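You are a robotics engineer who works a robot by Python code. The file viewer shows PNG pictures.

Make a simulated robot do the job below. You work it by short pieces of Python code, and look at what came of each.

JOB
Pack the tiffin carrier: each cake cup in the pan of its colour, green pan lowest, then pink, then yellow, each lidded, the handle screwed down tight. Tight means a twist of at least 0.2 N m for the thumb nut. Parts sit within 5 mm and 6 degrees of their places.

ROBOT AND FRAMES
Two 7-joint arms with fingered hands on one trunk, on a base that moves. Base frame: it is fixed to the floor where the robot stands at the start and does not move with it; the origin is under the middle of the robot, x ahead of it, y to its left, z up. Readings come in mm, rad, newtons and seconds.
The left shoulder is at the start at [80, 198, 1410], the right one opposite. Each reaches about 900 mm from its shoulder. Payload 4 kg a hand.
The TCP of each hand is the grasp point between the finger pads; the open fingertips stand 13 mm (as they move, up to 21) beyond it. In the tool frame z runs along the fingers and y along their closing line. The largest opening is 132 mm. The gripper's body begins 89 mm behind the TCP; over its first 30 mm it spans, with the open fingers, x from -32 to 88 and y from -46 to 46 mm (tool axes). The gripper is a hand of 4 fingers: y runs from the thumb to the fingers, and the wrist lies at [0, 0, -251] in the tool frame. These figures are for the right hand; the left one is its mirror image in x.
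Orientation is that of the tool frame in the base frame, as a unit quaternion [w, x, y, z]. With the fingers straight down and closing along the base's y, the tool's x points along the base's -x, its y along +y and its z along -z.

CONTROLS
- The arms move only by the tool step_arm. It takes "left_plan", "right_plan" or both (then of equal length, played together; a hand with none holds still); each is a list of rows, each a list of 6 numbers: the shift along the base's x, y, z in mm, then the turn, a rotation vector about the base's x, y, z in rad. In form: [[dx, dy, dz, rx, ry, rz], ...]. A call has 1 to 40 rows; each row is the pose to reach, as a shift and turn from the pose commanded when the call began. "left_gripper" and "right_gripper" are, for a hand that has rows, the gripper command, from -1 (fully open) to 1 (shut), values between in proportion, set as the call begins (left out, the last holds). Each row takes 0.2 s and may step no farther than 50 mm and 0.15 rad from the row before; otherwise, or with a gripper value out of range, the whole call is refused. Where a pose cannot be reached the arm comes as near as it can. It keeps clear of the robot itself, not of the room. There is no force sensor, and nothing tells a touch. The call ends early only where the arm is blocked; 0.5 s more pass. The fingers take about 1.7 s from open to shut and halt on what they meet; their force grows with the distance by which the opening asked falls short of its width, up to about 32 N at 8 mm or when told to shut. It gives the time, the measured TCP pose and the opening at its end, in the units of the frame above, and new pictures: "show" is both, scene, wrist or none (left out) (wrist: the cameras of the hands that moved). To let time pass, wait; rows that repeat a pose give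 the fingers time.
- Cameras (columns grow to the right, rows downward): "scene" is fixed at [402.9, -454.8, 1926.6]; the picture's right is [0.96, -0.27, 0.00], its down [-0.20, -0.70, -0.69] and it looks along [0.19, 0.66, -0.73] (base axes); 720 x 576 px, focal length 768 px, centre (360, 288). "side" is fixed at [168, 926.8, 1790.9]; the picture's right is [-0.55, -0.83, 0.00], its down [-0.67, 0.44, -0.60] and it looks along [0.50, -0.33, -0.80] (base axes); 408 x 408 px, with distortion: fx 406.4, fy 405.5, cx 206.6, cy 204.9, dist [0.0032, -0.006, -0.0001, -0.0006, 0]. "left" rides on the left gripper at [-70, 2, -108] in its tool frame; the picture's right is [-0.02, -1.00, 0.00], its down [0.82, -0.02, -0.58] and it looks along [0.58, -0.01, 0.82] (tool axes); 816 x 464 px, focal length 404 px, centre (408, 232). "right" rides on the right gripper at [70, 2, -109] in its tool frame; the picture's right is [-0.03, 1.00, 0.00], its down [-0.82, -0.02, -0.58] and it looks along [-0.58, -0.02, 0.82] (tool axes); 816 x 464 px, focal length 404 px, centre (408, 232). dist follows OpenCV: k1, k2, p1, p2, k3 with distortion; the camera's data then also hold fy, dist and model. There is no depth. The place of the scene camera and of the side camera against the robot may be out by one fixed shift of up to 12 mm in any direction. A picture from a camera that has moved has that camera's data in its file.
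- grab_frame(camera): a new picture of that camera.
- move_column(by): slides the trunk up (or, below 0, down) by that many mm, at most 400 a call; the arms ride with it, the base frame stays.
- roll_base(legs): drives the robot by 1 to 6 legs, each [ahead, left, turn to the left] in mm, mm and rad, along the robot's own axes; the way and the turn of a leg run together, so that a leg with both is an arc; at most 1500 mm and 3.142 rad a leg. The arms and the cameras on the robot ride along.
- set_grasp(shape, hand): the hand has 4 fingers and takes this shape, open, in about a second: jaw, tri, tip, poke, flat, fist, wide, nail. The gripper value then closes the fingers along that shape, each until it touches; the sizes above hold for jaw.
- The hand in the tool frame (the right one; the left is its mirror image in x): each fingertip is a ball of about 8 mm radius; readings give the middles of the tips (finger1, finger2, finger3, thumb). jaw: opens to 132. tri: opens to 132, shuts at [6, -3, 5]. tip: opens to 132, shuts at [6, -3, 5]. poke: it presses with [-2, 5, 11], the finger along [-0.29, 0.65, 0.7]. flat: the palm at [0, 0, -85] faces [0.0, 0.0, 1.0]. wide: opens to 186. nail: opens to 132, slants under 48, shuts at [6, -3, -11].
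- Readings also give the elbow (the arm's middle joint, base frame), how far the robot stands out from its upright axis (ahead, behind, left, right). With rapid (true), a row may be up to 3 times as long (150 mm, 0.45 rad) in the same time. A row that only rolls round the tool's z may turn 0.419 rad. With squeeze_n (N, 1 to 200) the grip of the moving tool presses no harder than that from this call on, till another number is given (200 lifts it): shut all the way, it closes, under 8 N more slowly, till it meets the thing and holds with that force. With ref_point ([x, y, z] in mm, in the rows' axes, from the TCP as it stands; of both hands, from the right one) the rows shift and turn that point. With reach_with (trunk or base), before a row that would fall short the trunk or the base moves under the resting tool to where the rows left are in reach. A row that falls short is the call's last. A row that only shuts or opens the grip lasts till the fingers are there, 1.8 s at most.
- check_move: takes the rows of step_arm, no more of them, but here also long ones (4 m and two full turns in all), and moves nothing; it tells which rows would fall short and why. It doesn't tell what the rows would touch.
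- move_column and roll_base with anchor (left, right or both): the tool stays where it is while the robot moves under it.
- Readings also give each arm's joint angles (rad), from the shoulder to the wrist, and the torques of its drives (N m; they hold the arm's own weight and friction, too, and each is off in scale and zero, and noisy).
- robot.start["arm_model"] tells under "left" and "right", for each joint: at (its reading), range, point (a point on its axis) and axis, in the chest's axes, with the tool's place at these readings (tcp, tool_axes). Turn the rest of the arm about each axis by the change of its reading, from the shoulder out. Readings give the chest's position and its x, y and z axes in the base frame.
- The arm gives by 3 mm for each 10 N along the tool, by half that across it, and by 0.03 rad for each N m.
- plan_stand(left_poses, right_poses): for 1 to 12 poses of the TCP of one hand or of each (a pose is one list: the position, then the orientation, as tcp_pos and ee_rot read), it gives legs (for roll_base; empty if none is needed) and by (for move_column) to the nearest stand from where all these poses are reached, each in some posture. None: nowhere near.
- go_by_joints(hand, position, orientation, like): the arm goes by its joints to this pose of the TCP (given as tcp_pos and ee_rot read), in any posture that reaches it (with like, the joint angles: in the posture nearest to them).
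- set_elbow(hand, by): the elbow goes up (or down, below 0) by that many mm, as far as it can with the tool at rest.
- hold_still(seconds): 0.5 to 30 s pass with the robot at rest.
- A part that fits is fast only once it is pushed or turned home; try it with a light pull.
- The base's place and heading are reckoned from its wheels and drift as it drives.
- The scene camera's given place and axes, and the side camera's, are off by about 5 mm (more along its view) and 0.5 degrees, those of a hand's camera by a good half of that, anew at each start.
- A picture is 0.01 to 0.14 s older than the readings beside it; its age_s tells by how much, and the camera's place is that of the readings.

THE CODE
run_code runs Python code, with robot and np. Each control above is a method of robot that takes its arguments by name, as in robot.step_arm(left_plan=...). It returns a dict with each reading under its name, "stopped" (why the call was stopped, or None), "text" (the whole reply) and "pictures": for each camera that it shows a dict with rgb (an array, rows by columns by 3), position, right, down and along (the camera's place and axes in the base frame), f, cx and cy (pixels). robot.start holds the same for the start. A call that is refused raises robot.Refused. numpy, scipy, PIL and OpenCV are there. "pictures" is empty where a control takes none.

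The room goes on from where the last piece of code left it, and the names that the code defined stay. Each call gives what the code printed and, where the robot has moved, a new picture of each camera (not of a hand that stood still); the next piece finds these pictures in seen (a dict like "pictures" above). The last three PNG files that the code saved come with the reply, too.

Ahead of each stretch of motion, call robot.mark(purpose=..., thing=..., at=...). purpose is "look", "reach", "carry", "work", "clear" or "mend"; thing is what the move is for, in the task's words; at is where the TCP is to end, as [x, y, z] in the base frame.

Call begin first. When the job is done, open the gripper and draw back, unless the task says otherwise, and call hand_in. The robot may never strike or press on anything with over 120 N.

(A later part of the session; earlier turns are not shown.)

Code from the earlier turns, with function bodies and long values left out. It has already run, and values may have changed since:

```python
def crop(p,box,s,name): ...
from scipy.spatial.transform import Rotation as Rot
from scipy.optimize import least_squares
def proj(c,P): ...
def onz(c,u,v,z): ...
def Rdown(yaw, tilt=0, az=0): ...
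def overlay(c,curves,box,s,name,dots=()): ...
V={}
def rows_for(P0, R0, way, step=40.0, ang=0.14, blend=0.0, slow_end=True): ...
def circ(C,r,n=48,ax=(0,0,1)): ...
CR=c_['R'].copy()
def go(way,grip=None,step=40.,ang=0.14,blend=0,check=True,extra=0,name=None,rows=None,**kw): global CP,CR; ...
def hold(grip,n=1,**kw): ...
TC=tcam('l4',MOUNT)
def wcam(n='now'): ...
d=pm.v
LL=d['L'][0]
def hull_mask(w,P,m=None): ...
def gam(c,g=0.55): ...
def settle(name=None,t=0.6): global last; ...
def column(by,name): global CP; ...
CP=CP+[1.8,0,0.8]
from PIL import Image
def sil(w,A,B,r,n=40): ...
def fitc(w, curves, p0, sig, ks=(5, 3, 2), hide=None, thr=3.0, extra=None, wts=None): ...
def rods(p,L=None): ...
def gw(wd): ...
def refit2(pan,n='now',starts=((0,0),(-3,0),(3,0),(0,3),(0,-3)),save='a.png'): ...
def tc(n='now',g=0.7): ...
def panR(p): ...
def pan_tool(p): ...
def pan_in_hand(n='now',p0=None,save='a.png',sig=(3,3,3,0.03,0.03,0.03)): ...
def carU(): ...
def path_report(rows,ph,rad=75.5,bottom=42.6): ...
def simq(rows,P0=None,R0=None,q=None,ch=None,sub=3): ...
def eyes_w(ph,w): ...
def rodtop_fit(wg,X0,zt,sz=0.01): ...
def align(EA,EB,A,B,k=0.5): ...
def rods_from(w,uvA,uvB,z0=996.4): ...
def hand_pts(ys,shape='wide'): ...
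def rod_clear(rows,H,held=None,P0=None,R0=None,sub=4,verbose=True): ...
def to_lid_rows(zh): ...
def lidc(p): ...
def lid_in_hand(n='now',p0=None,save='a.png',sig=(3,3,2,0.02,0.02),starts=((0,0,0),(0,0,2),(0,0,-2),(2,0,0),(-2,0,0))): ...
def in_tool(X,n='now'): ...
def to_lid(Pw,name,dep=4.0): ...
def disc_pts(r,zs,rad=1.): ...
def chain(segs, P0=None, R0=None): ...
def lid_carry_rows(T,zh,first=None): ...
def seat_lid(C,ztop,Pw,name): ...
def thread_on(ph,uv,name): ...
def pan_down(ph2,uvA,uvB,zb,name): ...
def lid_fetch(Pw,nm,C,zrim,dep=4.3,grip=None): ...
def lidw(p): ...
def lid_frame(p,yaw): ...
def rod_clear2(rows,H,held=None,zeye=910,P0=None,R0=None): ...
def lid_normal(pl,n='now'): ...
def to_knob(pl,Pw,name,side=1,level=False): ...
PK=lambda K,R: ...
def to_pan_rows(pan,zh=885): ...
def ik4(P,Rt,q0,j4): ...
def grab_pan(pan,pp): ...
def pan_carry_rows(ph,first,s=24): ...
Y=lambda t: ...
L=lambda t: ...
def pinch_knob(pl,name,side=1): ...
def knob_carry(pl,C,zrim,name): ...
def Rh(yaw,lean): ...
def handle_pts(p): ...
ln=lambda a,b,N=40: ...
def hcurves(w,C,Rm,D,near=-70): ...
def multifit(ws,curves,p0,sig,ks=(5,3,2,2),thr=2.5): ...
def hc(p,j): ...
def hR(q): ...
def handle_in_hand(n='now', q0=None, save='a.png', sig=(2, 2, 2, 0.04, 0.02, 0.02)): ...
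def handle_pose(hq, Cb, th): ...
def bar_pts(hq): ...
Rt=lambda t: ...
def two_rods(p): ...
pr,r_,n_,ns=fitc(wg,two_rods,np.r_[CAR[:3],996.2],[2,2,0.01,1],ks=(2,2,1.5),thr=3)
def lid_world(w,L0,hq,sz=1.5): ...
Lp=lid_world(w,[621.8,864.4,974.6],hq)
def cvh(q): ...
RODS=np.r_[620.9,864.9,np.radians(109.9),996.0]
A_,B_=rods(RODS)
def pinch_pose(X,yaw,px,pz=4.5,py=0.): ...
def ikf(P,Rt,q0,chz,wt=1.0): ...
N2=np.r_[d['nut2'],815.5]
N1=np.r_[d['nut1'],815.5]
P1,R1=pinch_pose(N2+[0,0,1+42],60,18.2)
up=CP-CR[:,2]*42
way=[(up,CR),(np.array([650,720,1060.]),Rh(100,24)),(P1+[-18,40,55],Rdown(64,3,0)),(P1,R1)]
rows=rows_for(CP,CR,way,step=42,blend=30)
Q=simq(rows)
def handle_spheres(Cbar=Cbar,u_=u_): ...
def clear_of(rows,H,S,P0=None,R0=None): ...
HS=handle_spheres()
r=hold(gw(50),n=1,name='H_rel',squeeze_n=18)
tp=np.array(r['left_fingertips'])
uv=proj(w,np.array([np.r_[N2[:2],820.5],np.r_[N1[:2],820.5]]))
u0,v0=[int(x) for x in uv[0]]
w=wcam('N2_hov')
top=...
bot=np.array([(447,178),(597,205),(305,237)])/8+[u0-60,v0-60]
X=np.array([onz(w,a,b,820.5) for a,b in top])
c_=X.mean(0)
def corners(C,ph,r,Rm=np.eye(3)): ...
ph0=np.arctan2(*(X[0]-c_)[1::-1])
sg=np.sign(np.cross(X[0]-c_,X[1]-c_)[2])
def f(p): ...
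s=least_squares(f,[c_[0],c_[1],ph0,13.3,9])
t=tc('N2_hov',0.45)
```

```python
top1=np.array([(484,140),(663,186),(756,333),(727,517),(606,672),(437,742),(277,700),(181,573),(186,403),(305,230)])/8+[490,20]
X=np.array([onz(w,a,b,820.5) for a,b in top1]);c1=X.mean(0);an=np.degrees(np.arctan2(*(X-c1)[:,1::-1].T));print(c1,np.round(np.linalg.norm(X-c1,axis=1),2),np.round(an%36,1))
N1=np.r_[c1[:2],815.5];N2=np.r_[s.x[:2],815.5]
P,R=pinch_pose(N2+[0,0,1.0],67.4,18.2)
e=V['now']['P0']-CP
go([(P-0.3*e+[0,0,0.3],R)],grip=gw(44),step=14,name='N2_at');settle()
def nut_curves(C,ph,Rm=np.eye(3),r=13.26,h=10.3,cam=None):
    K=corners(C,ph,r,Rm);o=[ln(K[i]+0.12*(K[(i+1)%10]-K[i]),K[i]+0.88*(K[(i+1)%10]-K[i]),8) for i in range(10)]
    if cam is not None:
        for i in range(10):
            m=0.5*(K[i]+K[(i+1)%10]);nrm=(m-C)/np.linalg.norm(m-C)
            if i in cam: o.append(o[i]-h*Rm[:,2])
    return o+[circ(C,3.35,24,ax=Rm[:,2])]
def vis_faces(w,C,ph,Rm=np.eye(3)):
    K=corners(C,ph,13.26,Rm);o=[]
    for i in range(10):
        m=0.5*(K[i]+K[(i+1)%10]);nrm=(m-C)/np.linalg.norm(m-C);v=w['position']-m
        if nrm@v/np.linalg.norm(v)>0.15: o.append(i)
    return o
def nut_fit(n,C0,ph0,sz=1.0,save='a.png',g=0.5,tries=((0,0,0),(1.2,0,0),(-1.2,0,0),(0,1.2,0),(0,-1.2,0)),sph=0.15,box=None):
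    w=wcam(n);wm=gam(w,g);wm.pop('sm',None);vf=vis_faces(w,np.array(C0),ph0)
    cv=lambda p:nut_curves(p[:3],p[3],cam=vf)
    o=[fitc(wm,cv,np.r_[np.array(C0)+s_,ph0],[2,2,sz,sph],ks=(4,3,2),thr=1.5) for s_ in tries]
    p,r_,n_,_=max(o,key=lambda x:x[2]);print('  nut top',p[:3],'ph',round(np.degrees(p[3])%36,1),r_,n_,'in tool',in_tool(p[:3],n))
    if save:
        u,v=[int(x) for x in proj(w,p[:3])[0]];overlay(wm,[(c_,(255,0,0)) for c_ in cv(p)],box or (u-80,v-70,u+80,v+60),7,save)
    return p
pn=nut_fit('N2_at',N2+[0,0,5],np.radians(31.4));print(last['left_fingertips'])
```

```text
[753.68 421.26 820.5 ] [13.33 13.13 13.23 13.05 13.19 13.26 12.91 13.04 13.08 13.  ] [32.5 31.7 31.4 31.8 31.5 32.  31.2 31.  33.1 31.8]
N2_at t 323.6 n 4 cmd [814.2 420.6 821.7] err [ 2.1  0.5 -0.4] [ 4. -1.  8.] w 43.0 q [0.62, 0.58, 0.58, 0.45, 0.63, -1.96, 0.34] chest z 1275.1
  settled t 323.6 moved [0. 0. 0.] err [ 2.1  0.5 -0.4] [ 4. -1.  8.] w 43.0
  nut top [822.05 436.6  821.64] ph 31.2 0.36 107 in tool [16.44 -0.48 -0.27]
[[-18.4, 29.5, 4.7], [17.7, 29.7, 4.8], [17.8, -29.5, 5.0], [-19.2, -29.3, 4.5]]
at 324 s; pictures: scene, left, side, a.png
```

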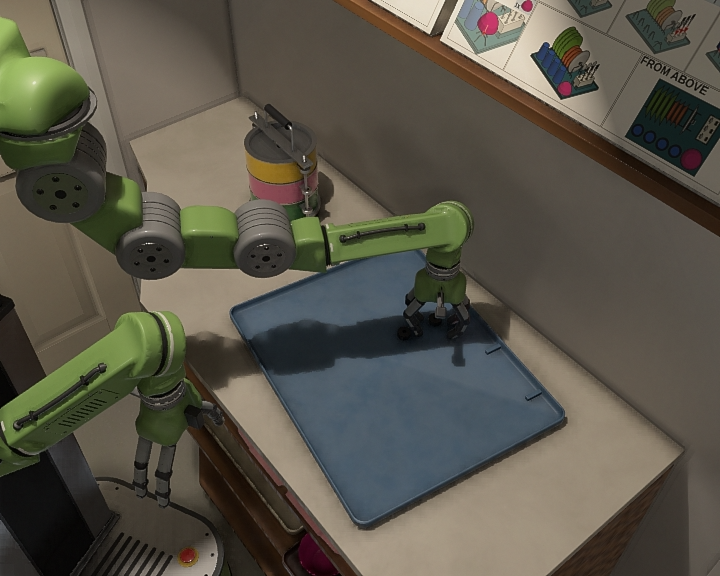

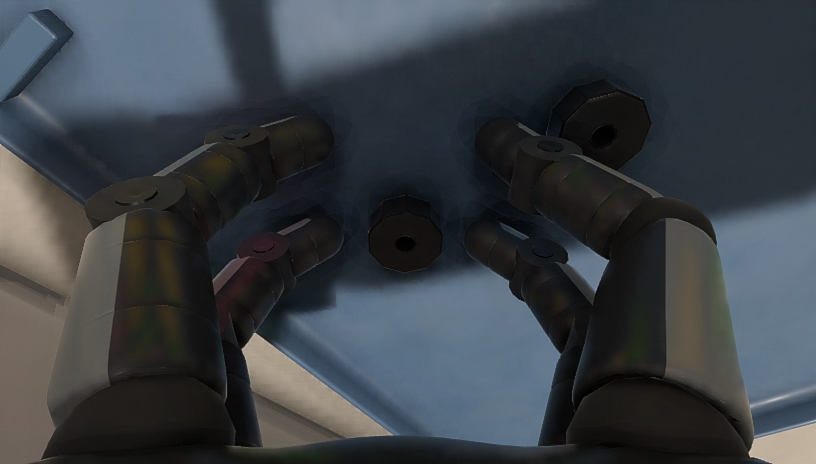

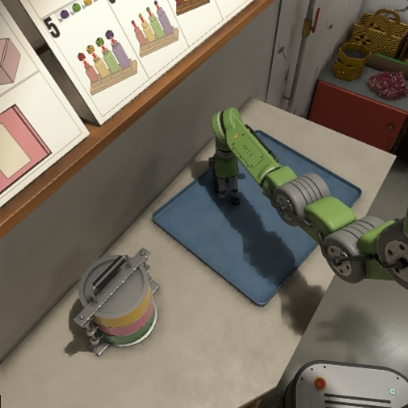

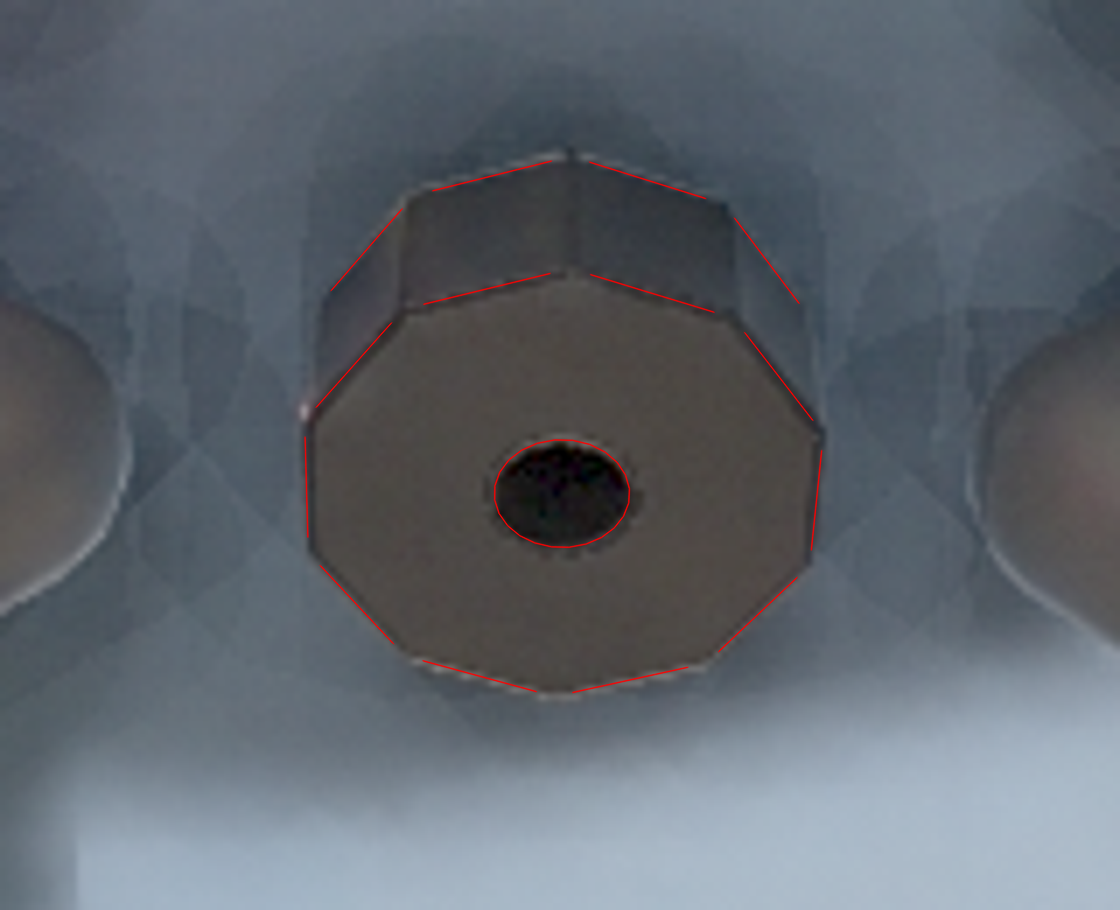

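```python
dv=-1.1*CR[:,0]-0.3*CR[:,1]
rows=[[float(x) for x in np.r_[dv,0,0,0]]]*4
r=go(None,rows=rows,grip=gw(14),squeeze_n=15,name='N2_grip');print(r['left_fingertips'])
pn=nut_fit('N2_grip',pn[:3],pn[3])
```

```text
N2_grip t 324.9 n 4 cmd [813.5 419.7 821.7] err [ 1.9 -0.2 -0.9] [ 4. -3.  8.] w 17.0 q [0.61, 0.57, 0.58, 0.46, 0.64, -1.96, 0.34] chest z 1275.1
[[-18.3, 5.2, 0.5], [18.1, 16.9, 4.6], [17.8, -19.1, 4.8], [-19.5, -6.5, 0.5]]
  nut top [820.97 434.29 823.99] ph 27.3 0.19 81 in tool [15.72 -0.4  -3.17]
at 325 s; pictures: scene, left, side, a.png
```

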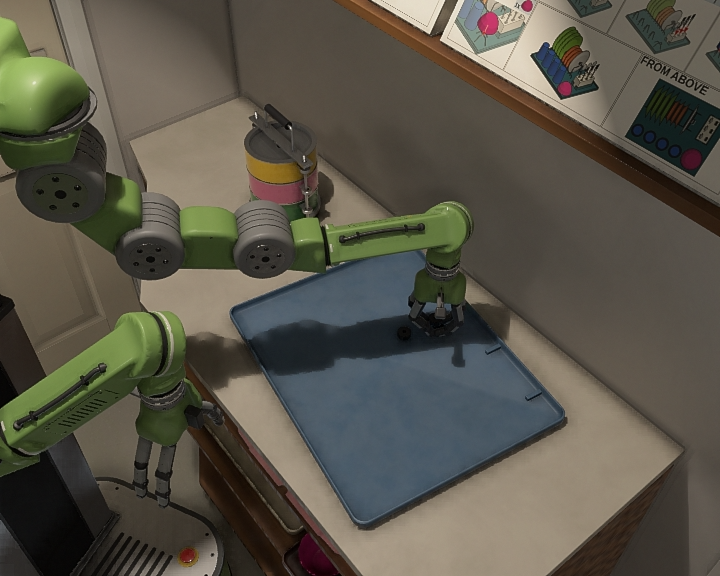

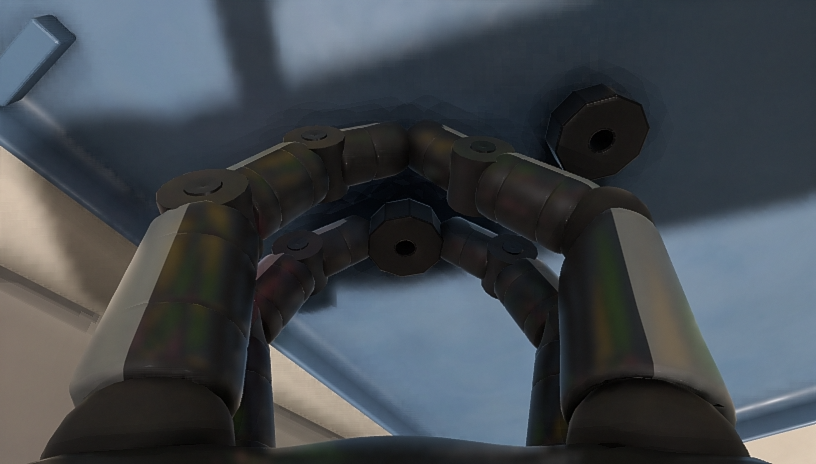

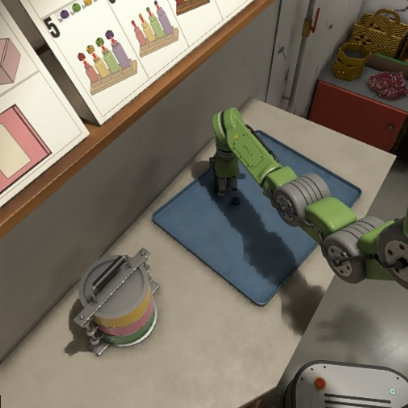

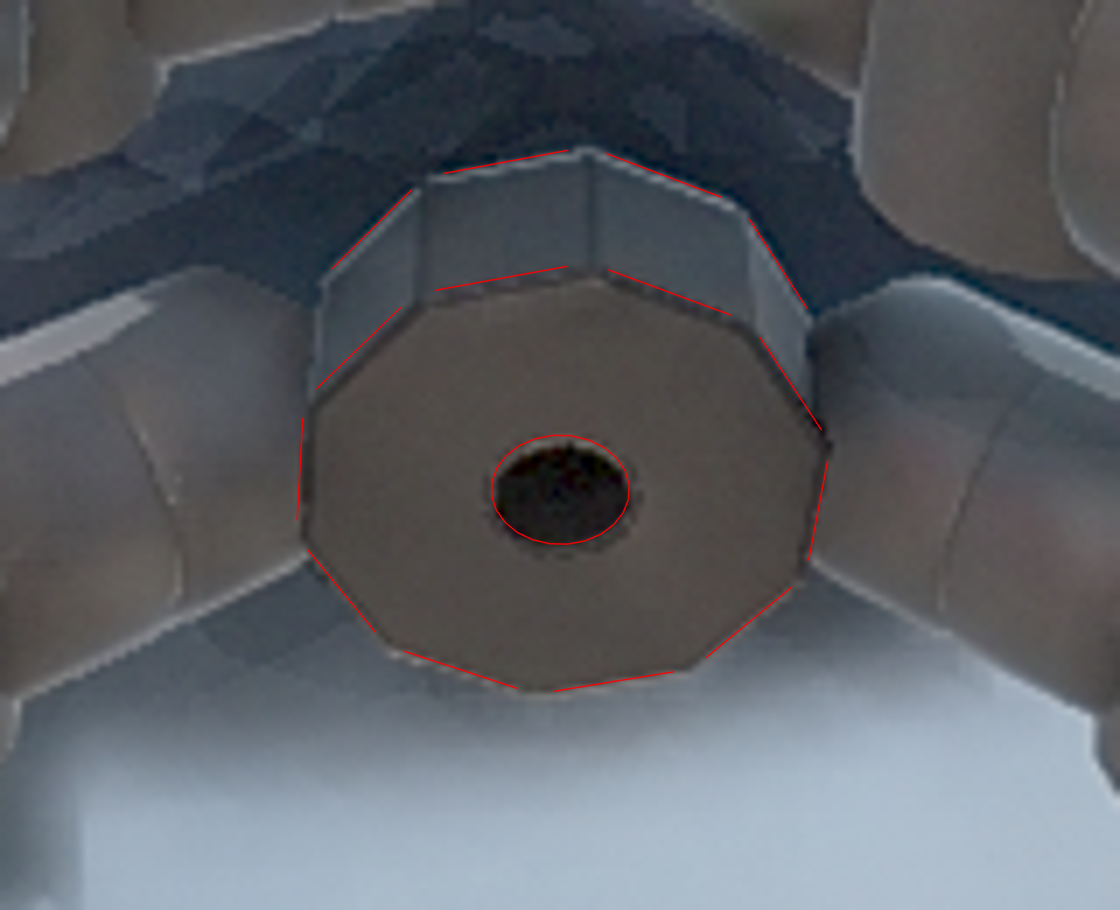

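```python
robot.mark(purpose='carry',thing='thumb nut',at=[float(x) for x in pinch_pose(np.r_[B_,1000],175,18.2)[0]])
column(112,'N2_lift');print(last['left_fingertips'])
# size and depth from the two views before the grip
wa,wb=wcam('N2_hov'),wcam('N2_at')
for ys in([5,17,19,6],[27,27,27,27]):
  for zt in(1012,1000,994):
    o=[]
    for yw in(185,180,175,170,165,55,50,45,40,35):
        P,R=pinch_pose(np.r_[B_,zt-4.5],yw,18.2);o.append(clear_of([[0]*6],hand_pts(ys,'jaw'),HS,P,R)[0])
    print(ys,zt,o)
crop(tc('N2_lift',0.6),(325,175,485,305),7,'a.png')
```

```text
N2_lift [815.59 419.95 931.82] 67.9 [0.61, 0.58, 0.53, 0.49, 0.63, -1.95, 0.34] [64.4, 370.1, 1392.7] [509.7, 446.4, 1210.1]
  column 112 moved [  0.16   0.36 111.07]
[[-17.5, 5.6, 1.5], [17.7, 16.8, 5.3], [17.8, -19.1, 4.8], [-18.9, -8.2, 2.3]]
[5, 17, 19, 6] 1012 [np.float64(0.0), np.float64(3.0), np.float64(7.0), np.float64(10.0), np.float64(13.0), np.float64(13.0), np.float64(10.0), np.float64(7.0), np.float64(3.0), np.float64(0.0)]
[5, 17, 19, 6] 1000 [np.float64(-0.0), np.float64(3.0), np.float64(6.0), np.float64(10.0), np.float64(13.0), np.float64(13.0), np.float64(10.0), np.float64(6.0), np.float64(3.0), np.float64(-0.0)]
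[5, 17, 19, 6] 994 [np.float64(-1.0), np.float64(3.0), np.float64(6.0), np.float64(10.0), np.float64(13.0), np.float64(13.0), np.float64(10.0), np.float64(6.0), np.float64(3.0), np.float64(-0.0)]
[27, 27, 27, 27] 1012 [np.float64(-1.0), np.float64(3.0), np.float64(7.0), np.float64(10.0), np.float64(13.0), np.float64(13.0), np.float64(10.0), np.float64(7.0), np.float64(3.0), np.float64(-0.0)]
[27, 27, 27, 27] 1000 [np.float64(-1.0), np.float64(3.0), np.float64(7.0), np.float64(10.0), np.float64(13.0), np.float64(13.0), np.float64(10.0), np.float64(7.0), np.float64(3.0), np.float64(-0.0)]
[27, 27, 27, 27] 994 [np.float64(-1.0), np.float64(3.0), np.float64(7.0), np.float64(10.0), np.float64(13.0), np.float64(13.0), np.float64(10.0), np.float64(7.0), np.float64(3.0), np.float64(-0.0)]
at 327 s; pictures: scene, right, left, side, a.png
```

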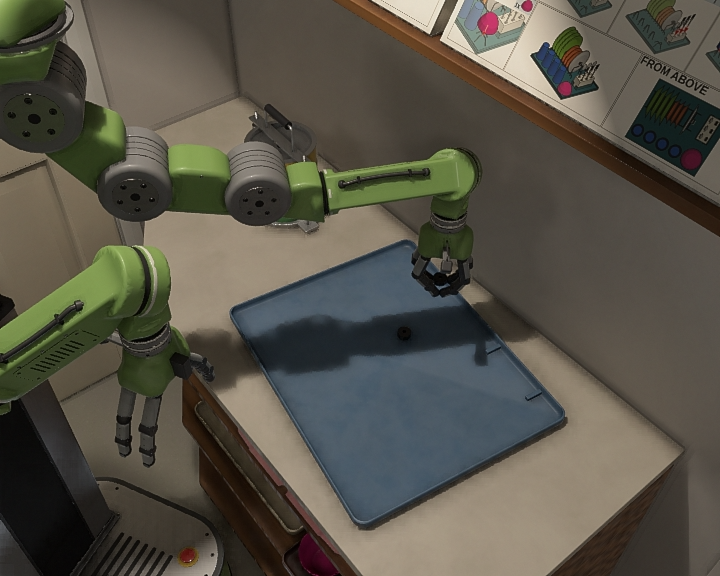

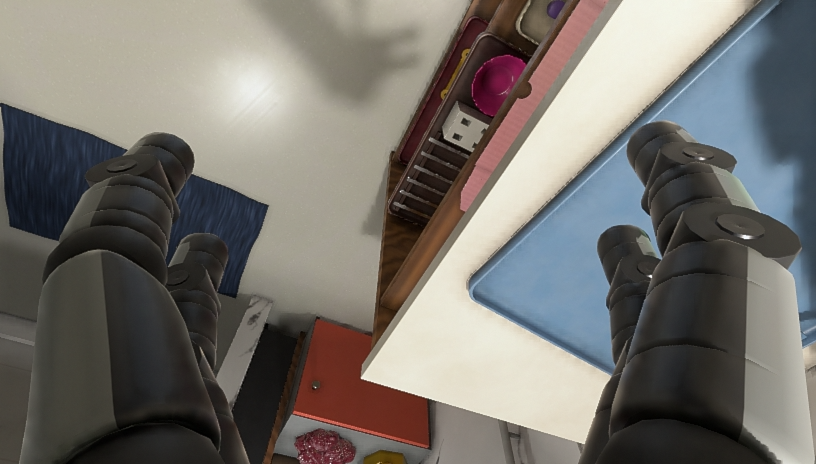

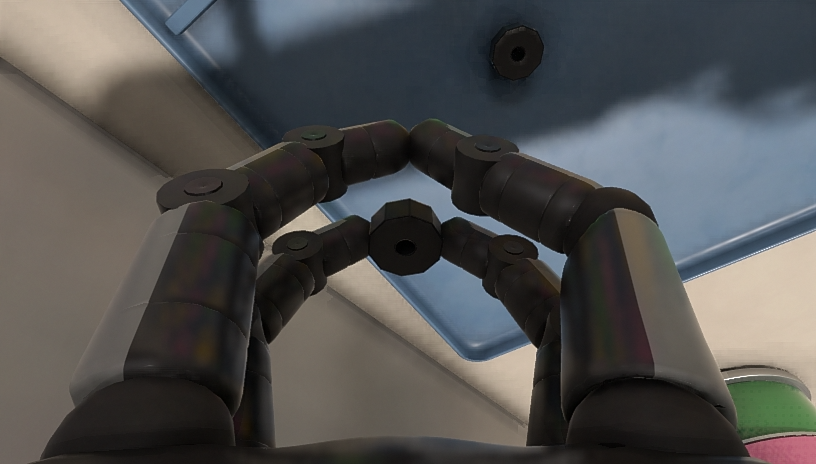

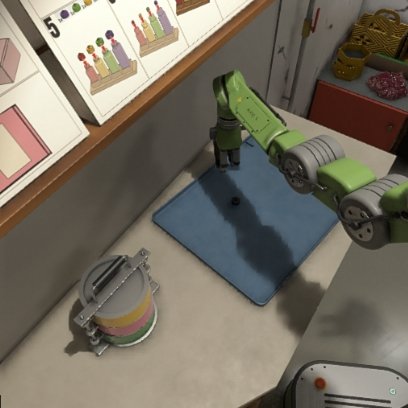

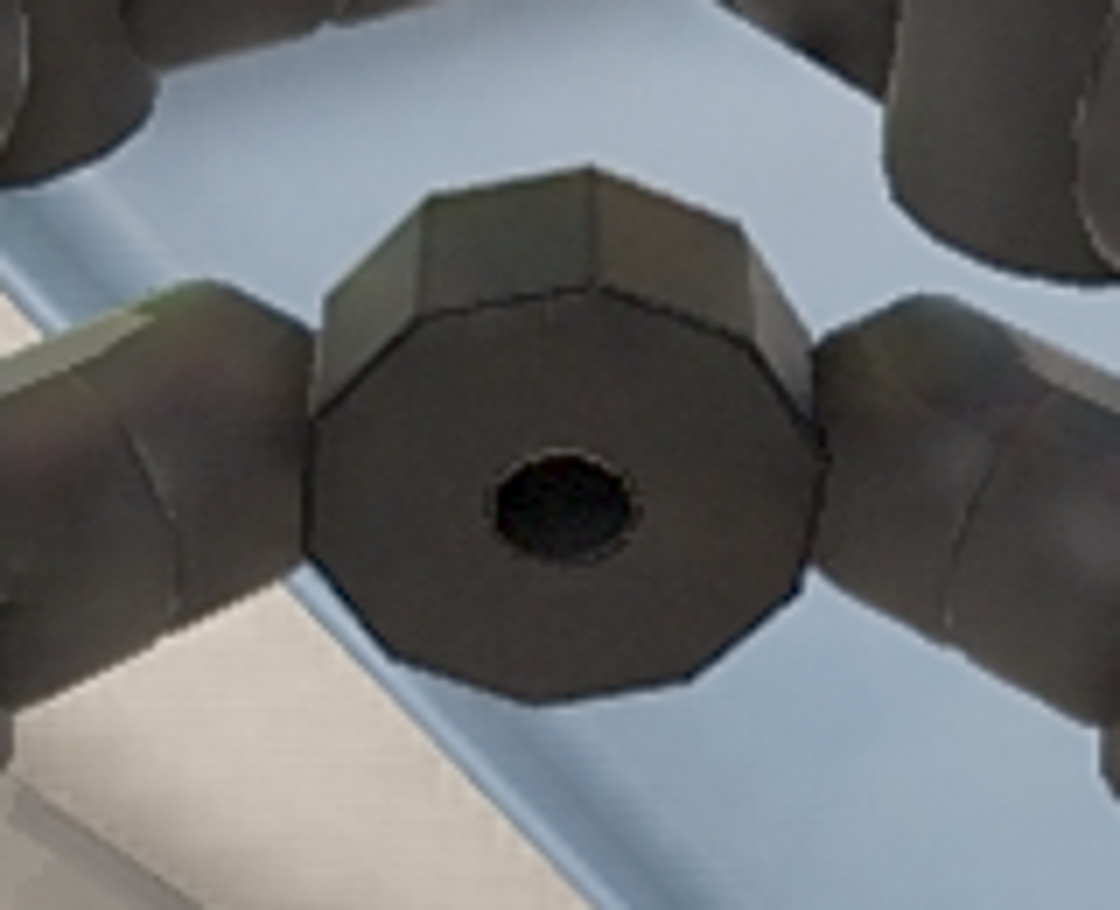

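```python
def nut_corners_tool(top,bot,bi,r=13.33,h=10.3,q0=(18,0,0.3,0,0,0),sz=1.0):
    # top: 10 corners, clockwise in the picture from the one nearest the camera; tool frame, z along the fingers
    def K_(q):
        Rm=Rot.from_rotvec([q[4],q[5],0]).as_matrix();a=np.pi+q[3]+np.radians(36)*np.arange(10)
        return q[:3]+r*np.c_[np.cos(a),np.sin(a),0*a]@Rm.T,Rm
    def f(q):
        K,Rm=K_(q);return np.r_[(proj(TC,K)-top).ravel()/0.35,(proj(TC,K[bi]+h*Rm[:,2])-bot).ravel()/0.35,(q[2]-q0[2])/sz]
    s=least_squares(f,np.array(q0,float));print('  nut in hand',s.x[:3],np.round(np.degrees(s.x[3:]),1),round(0.35*np.std(s.fun),2));return s.x
top=np.array([(592,288),(750,343),(826,452),(802,594),(690,681),(535,707),(389,662),(303,548),(314,420),(423,319)])/7+[325,175]
bot=np.array([(592,167),(741,221),(428,197),(324,300)])/7+[325,175]
nq=nut_corners_tool(top,bot,[0,1,9,8],sz=0.3);nq_=nut_corners_tool(top,bot,[0,1,9,8],sz=5)
Rh_=Rdown(173);Pn=np.r_[B_,1017.5]-38*Rh_[:,0]-Rh_@nq[:3]
way=[(Pn+[45,-110,-8],Rdown(150)),(Pn,Rh_)]
rows=rows_for(CP,CR,way,step=36,ang=0.145,blend=30);print(len(rows),robot.check_move(left_plan=rows)['text'],Pn)
Q=simq(rows);print(np.round(Q[::3],2));print(np.round(Q[-1],2));print(clear_of(rows,hand_pts([5,17,19,6],'jaw'),HS))
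go(None,rows=rows,name='B_pre');settle()
Image.fromarray(tc('B_pre',0.7)['rgb']).resize((1632,928),Image.BICUBIC).save('a.png')
```

```text
nut in hand [18.06 -0.57 -0.25] [ 5.1 -0.8 -0.7] 0.43
  nut in hand [17.64 -0.56 -0.85] [ 5.  -0.8 -0.9] 0.39
15 every row is in reach
left fingertips at the last pose, as now bent (base frame): [[726.0, 774.0, 1017.0], [692.0, 790.0, 1013.0], [687.0, 754.0, 1013.0], [726.0, 761.0, 1016.0]] [ 708.58  770.32 1017.25]
[[ 0.64  0.55  0.58  0.5   0.65 -1.98  0.42]
 [ 0.76  0.41  0.78  0.51  0.71 -2.09  0.76]
 [ 0.89  0.34  0.92  0.48  0.75 -2.16  1.08]
 [ 1.02  0.34  1.01  0.42  0.78 -2.2   1.38]
 [ 1.2   0.37  1.03  0.36  0.78 -2.2   1.58]]
[ 1.29  0.41  1.01  0.34  0.77 -2.19  1.64]
[364. 344. 325. 307. 288. 270. 251. 227. 201. 175. 148. 115.  83.  55.  46.]
B_pre t 330.5 n 15 cmd [ 708.6  770.3 1017.3] err [-2.3  0.7  0.4] [-1. -4. -3.] w 16.8 q [1.29, 0.41, 1.02, 0.33, 0.78, -2.2, 1.63] chest z 1388.7
  settled t 330.5 moved [0. 0. 0.] err [-2.3  0.7  0.4] [-1. -4. -3.] w 16.8
at 331 s; pictures: scene, left, side, a.png
```

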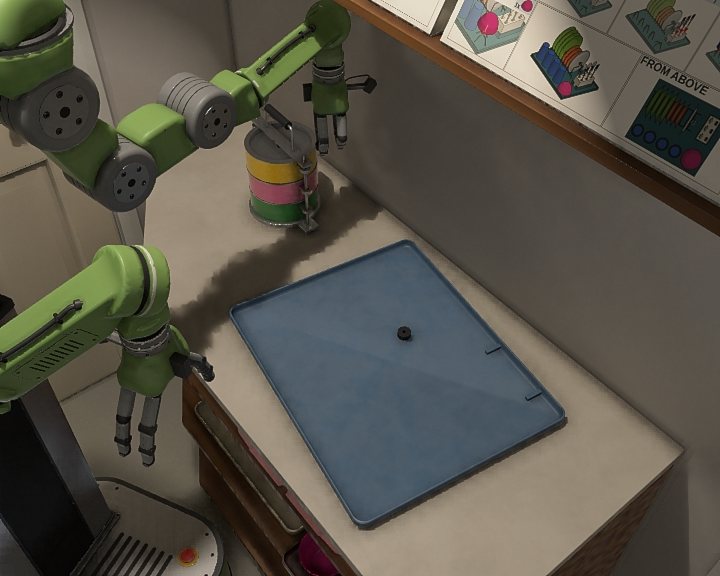

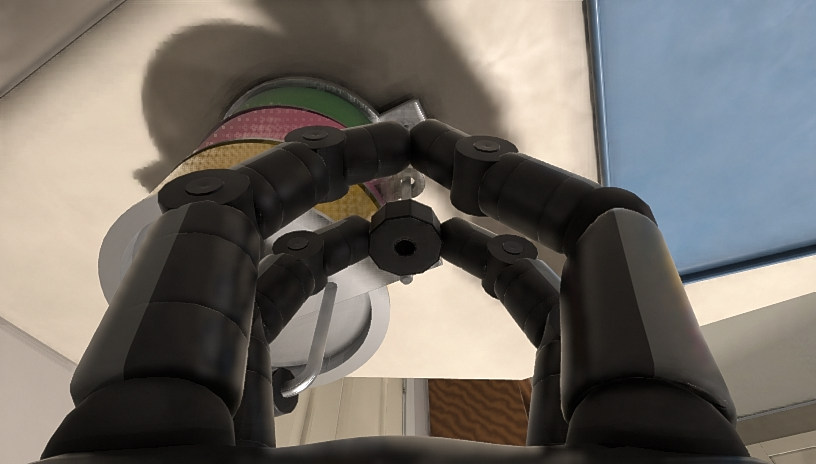

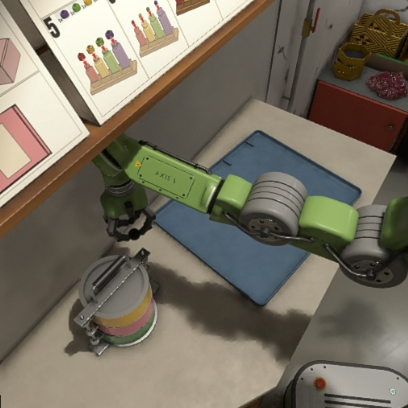

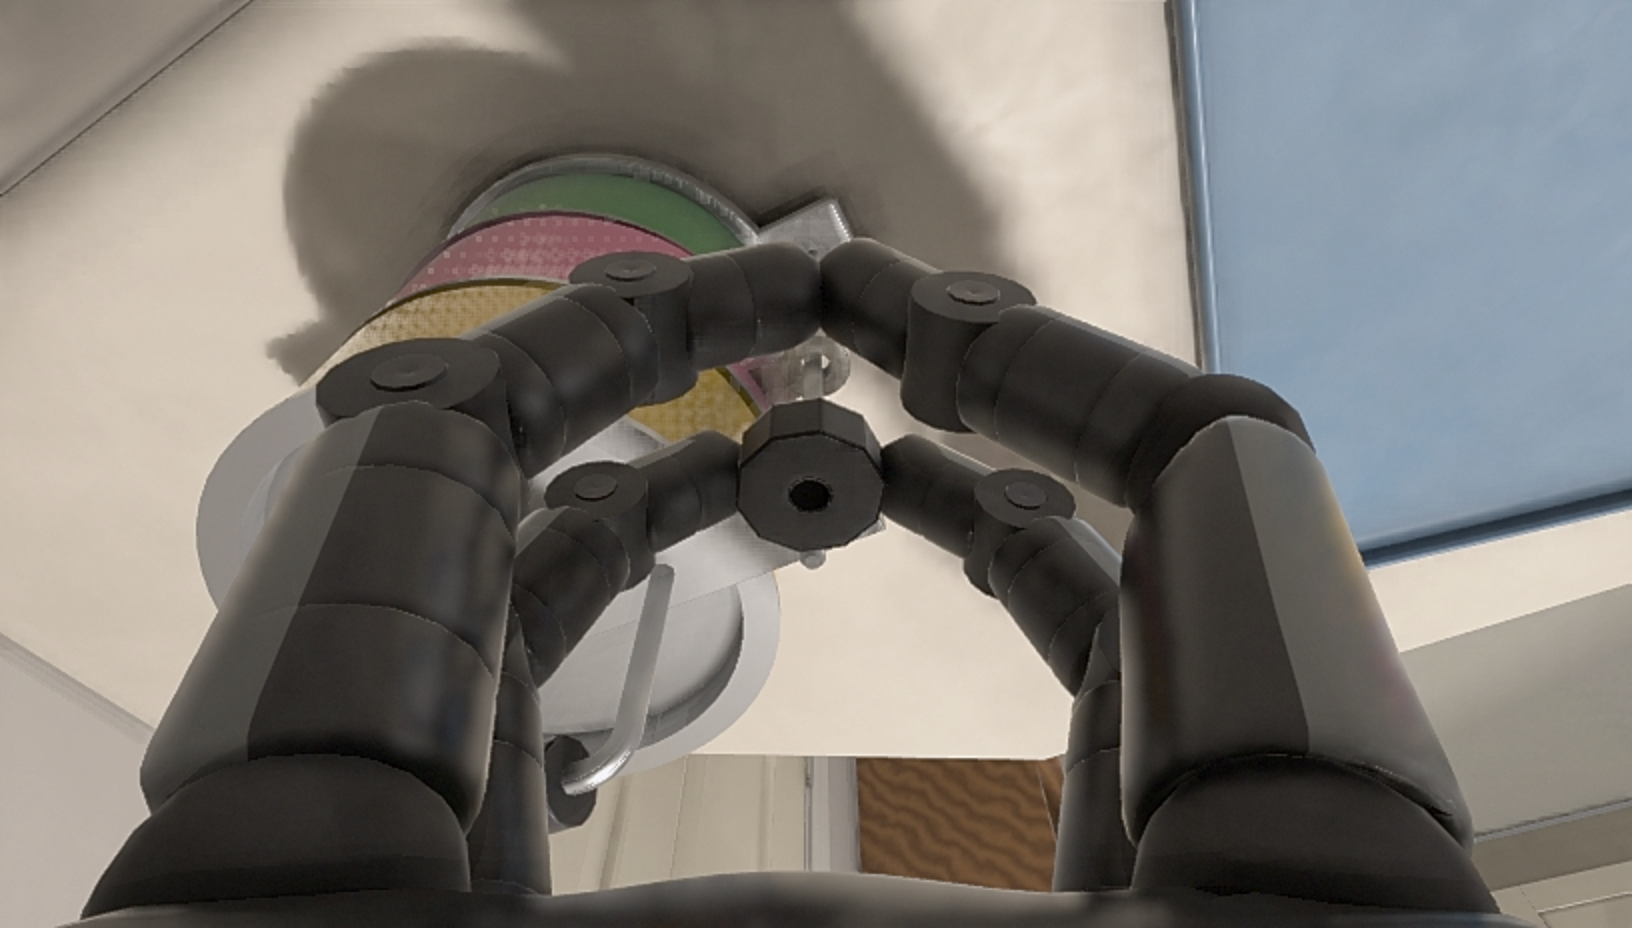

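```python
w=wcam('B_pre');t=tc('B_pre',0.9)
crop(t,(365,190,455,295),10,'a.png')
def scene_curves(p,w):
    # p: lid centre(3), bar middle(2), bar direction
    u=np.array([np.cos(p[5]),np.sin(p[5]),0]);n=np.array([-u[1],u[0],0]);C=np.r_[p[3:5],p[2]+5.0];z=np.array([0,0,1.])
    o=[circ(p[:3],75.85,160),circ(p[:3],65.75,140)]
    for sg in(1,-1):
        o+=sil(w,C+sg*51.6*u+5*z,C+sg*51.6*u+42*z,2.8,24)
        o.append(ln(C-105*u+sg*11.9*n,C+105*u+sg*11.9*n,90));o.append(ln(C+sg*107.35*u-10*n,C+sg*107.35*u+10*n,12))
    return o
p0=np.r_[622.1,864.8,974.6,RODS[:3]]
wm=gam(w,0.9);wm.pop('sm',None)
overlay(wm,[(c_,(255,0,0)) for c_ in scene_curves(p0,w)]+[(circ(np.r_[B_,996],2.0),(0,255,0))],(80,150,480,440),3,'b.png')
```

```text
at 331 s; pictures: a.png, b.png
```

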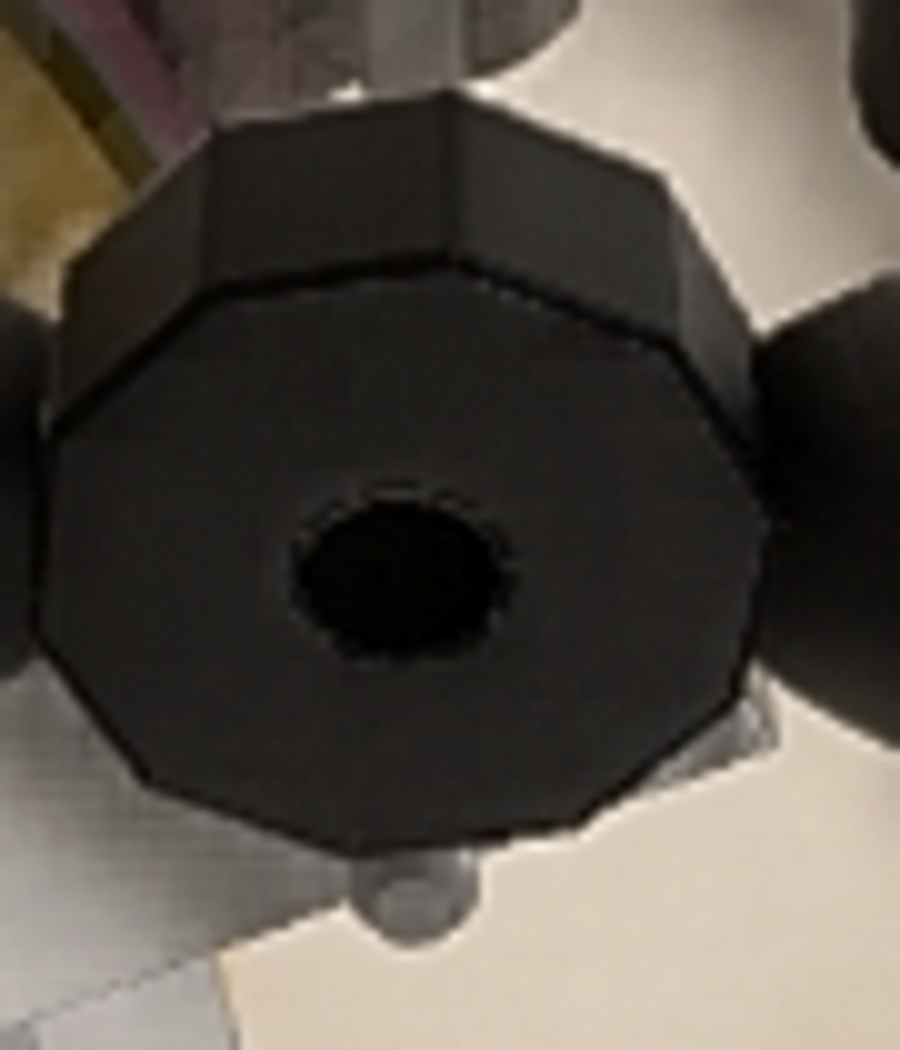

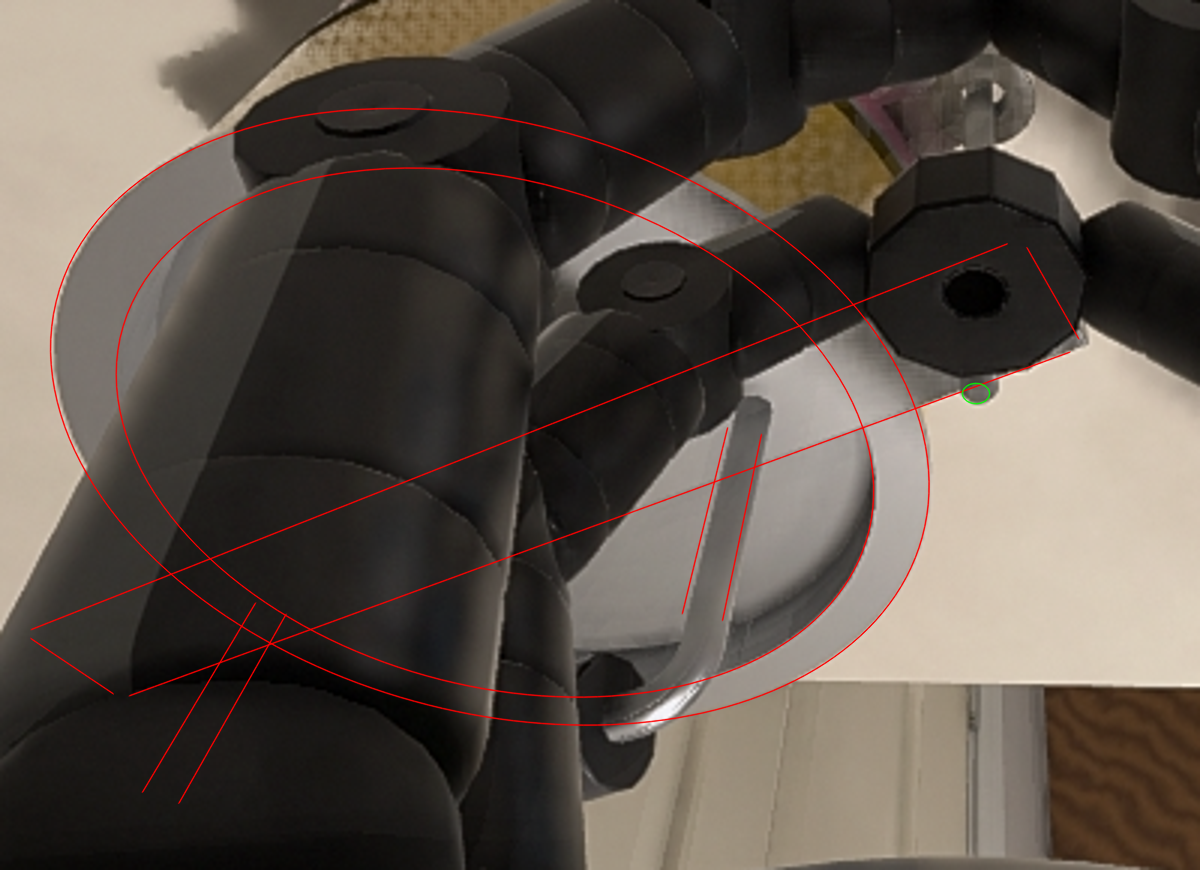

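```python
def nut_hide(w,Ct,R=np.eye(3),r=15.5,h=11,up=1):
    return hull_mask(w,np.r_[circ(np.array(Ct)+[0,0,up],r,20),circ(np.array(Ct)-[0,0,h],r,20)])
def scene_fit(n,p0,hide=None,save=None,box=(0,100,816,464),s=2,sig=(2,2,1.5,2,2,0.01),tries=((0,0,0),(1.2,0,0),(-1.2,0,0),(0,1.2,0),(0,-1.2,0))):
    w=wcam(n);wm=gam(w,0.9);wm.pop('sm',None)
    ex=lambda p:np.r_[(p[3:5]-p[:2]-(p0[3:5]-p0[:2]))/0.8]
    o=[fitc(wm,lambda p:scene_curves(p,w),p0+np.r_[s_,s_[0],s_[1],0],sig,ks=(3,2,2),hide=hide,thr=2.5,extra=ex) for s_ in tries]
    p,r_,n_,c_=max(o,key=lambda x:x[2]);print('  lid',p[:3],'bar',p[3:5],round(np.degrees(p[5]),2),r_,n_,c_)
    if save: overlay(wm,[(c_,(255,0,0)) for c_ in scene_curves(p,w)],box,s,save)
    return p
w=wcam('B_pre');Nw=w['P']+w['R']@nq[:3]
ps=scene_fit('B_pre',p0,nut_hide(w,Nw),'b.png',(80,150,480,440),3)
uvr=np.array([406.2,281.0])
for dz in(21,21.6,22.2):
    X=onz(w,*uvr,ps[2]+dz);print(dz,X,'rod-lid',X-ps[:3],np.linalg.norm((X-ps[:3])[:2]),'tool',in_tool(X,'B_pre'))
print('expected rod-lid',np.r_[rods(pr)[1],pr[3]]-Lp,'nut',Nw)
u=np.array([np.cos(ps[5]),np.sin(ps[5])]);print('hole B',ps[3:5]-LL*u)
```

```text
lid [622.05 864.51 974.09] bar [621.61 863.99] 109.58 0.17 149 [67, 43, 0, 0, 21, 0, 24, 24, 0, 0]
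21 [652.13 776.28 995.09] rod-lid [ 30.09 -88.23  21.  ] 93.21537796866414 tool [54.45 -1.51 22.38]
21.6 [652.67 776.22 995.69] rod-lid [ 30.63 -88.28  21.6 ] 93.44551729911426 tool [53.91 -1.5  21.78]
22.2 [653.21 776.17 996.29] rod-lid [ 31.17 -88.34  22.2 ] 93.67823613199015 tool [53.36 -1.49 21.18]
expected rod-lid [ 30.66 -88.3   21.61] nut [ 688.27  772.7  1017.86]
hole B [653.08 775.5 ]
at 331 s; pictures: b.png
```

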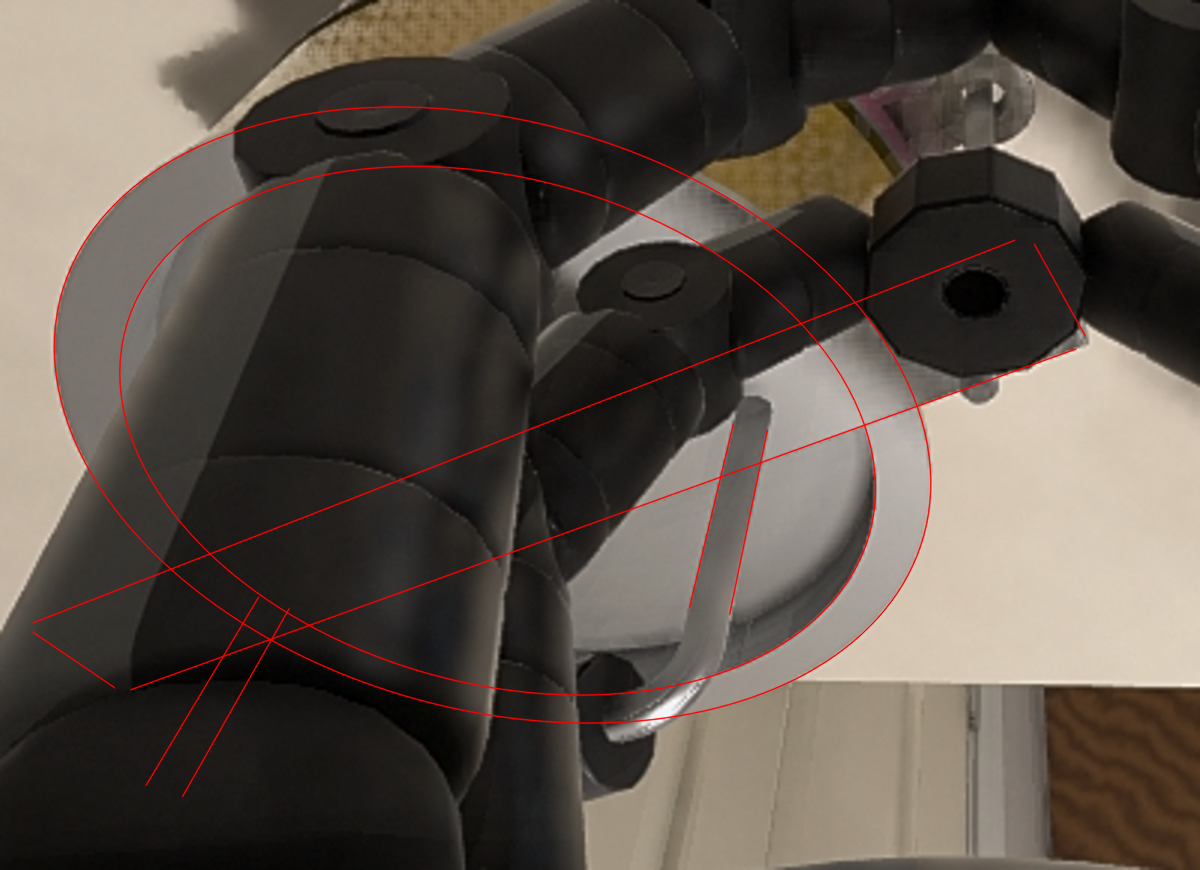

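```python
BOFF=np.array([30.65,-88.29,21.6]);e=V['B_pre']['P0']-CP
dP=ps[:3]+BOFF+[0,0,18.3]-Nw+0.5*e;print(dP)
go([(CP+dP,CR)],step=14,name='B_over');settle()
w=wcam('B_over');Nw=w['P']+w['R']@nq[:3]
ps=scene_fit('B_over',ps,nut_hide(w,Nw),'b.png',(20,120,480,440),3)
print('nut-rod',Nw-ps[:3]-BOFF,'by bar',Nw[:2]-(ps[3:5]-LL*np.array([np.cos(ps[5]),np.sin(ps[5])])+[-0.4,0.72]))
crop(tc('B_over',0.9),(335,140,475,295),7,'a.png')
```

```text
[-36.73   3.86  -3.65]
B_over t 331.8 n 4 cmd [ 671.9  774.2 1013.6] err [-0.8  0.6  0.3] [ 1. -4. -5.] w 17.7 q [1.33, 0.25, 1.17, 0.38, 0.8, -2.24, 1.62] chest z 1388.7
  settled t 331.8 moved [0. 0. 0.] err [-0.8  0.6  0.3] [ 1. -4. -5.] w 17.7
  lid [621.76 864.86 974.34] bar [621.04 865.33] 109.53 0.15 151 [90, 72, 0, 0, 0, 0, 0, 0, 11, 6]
nut-rod [ 0.67 -0.1  18.13] by bar [ 1.05 -1.06]
at 332 s; pictures: scene, left, side, b.png, a.png
```

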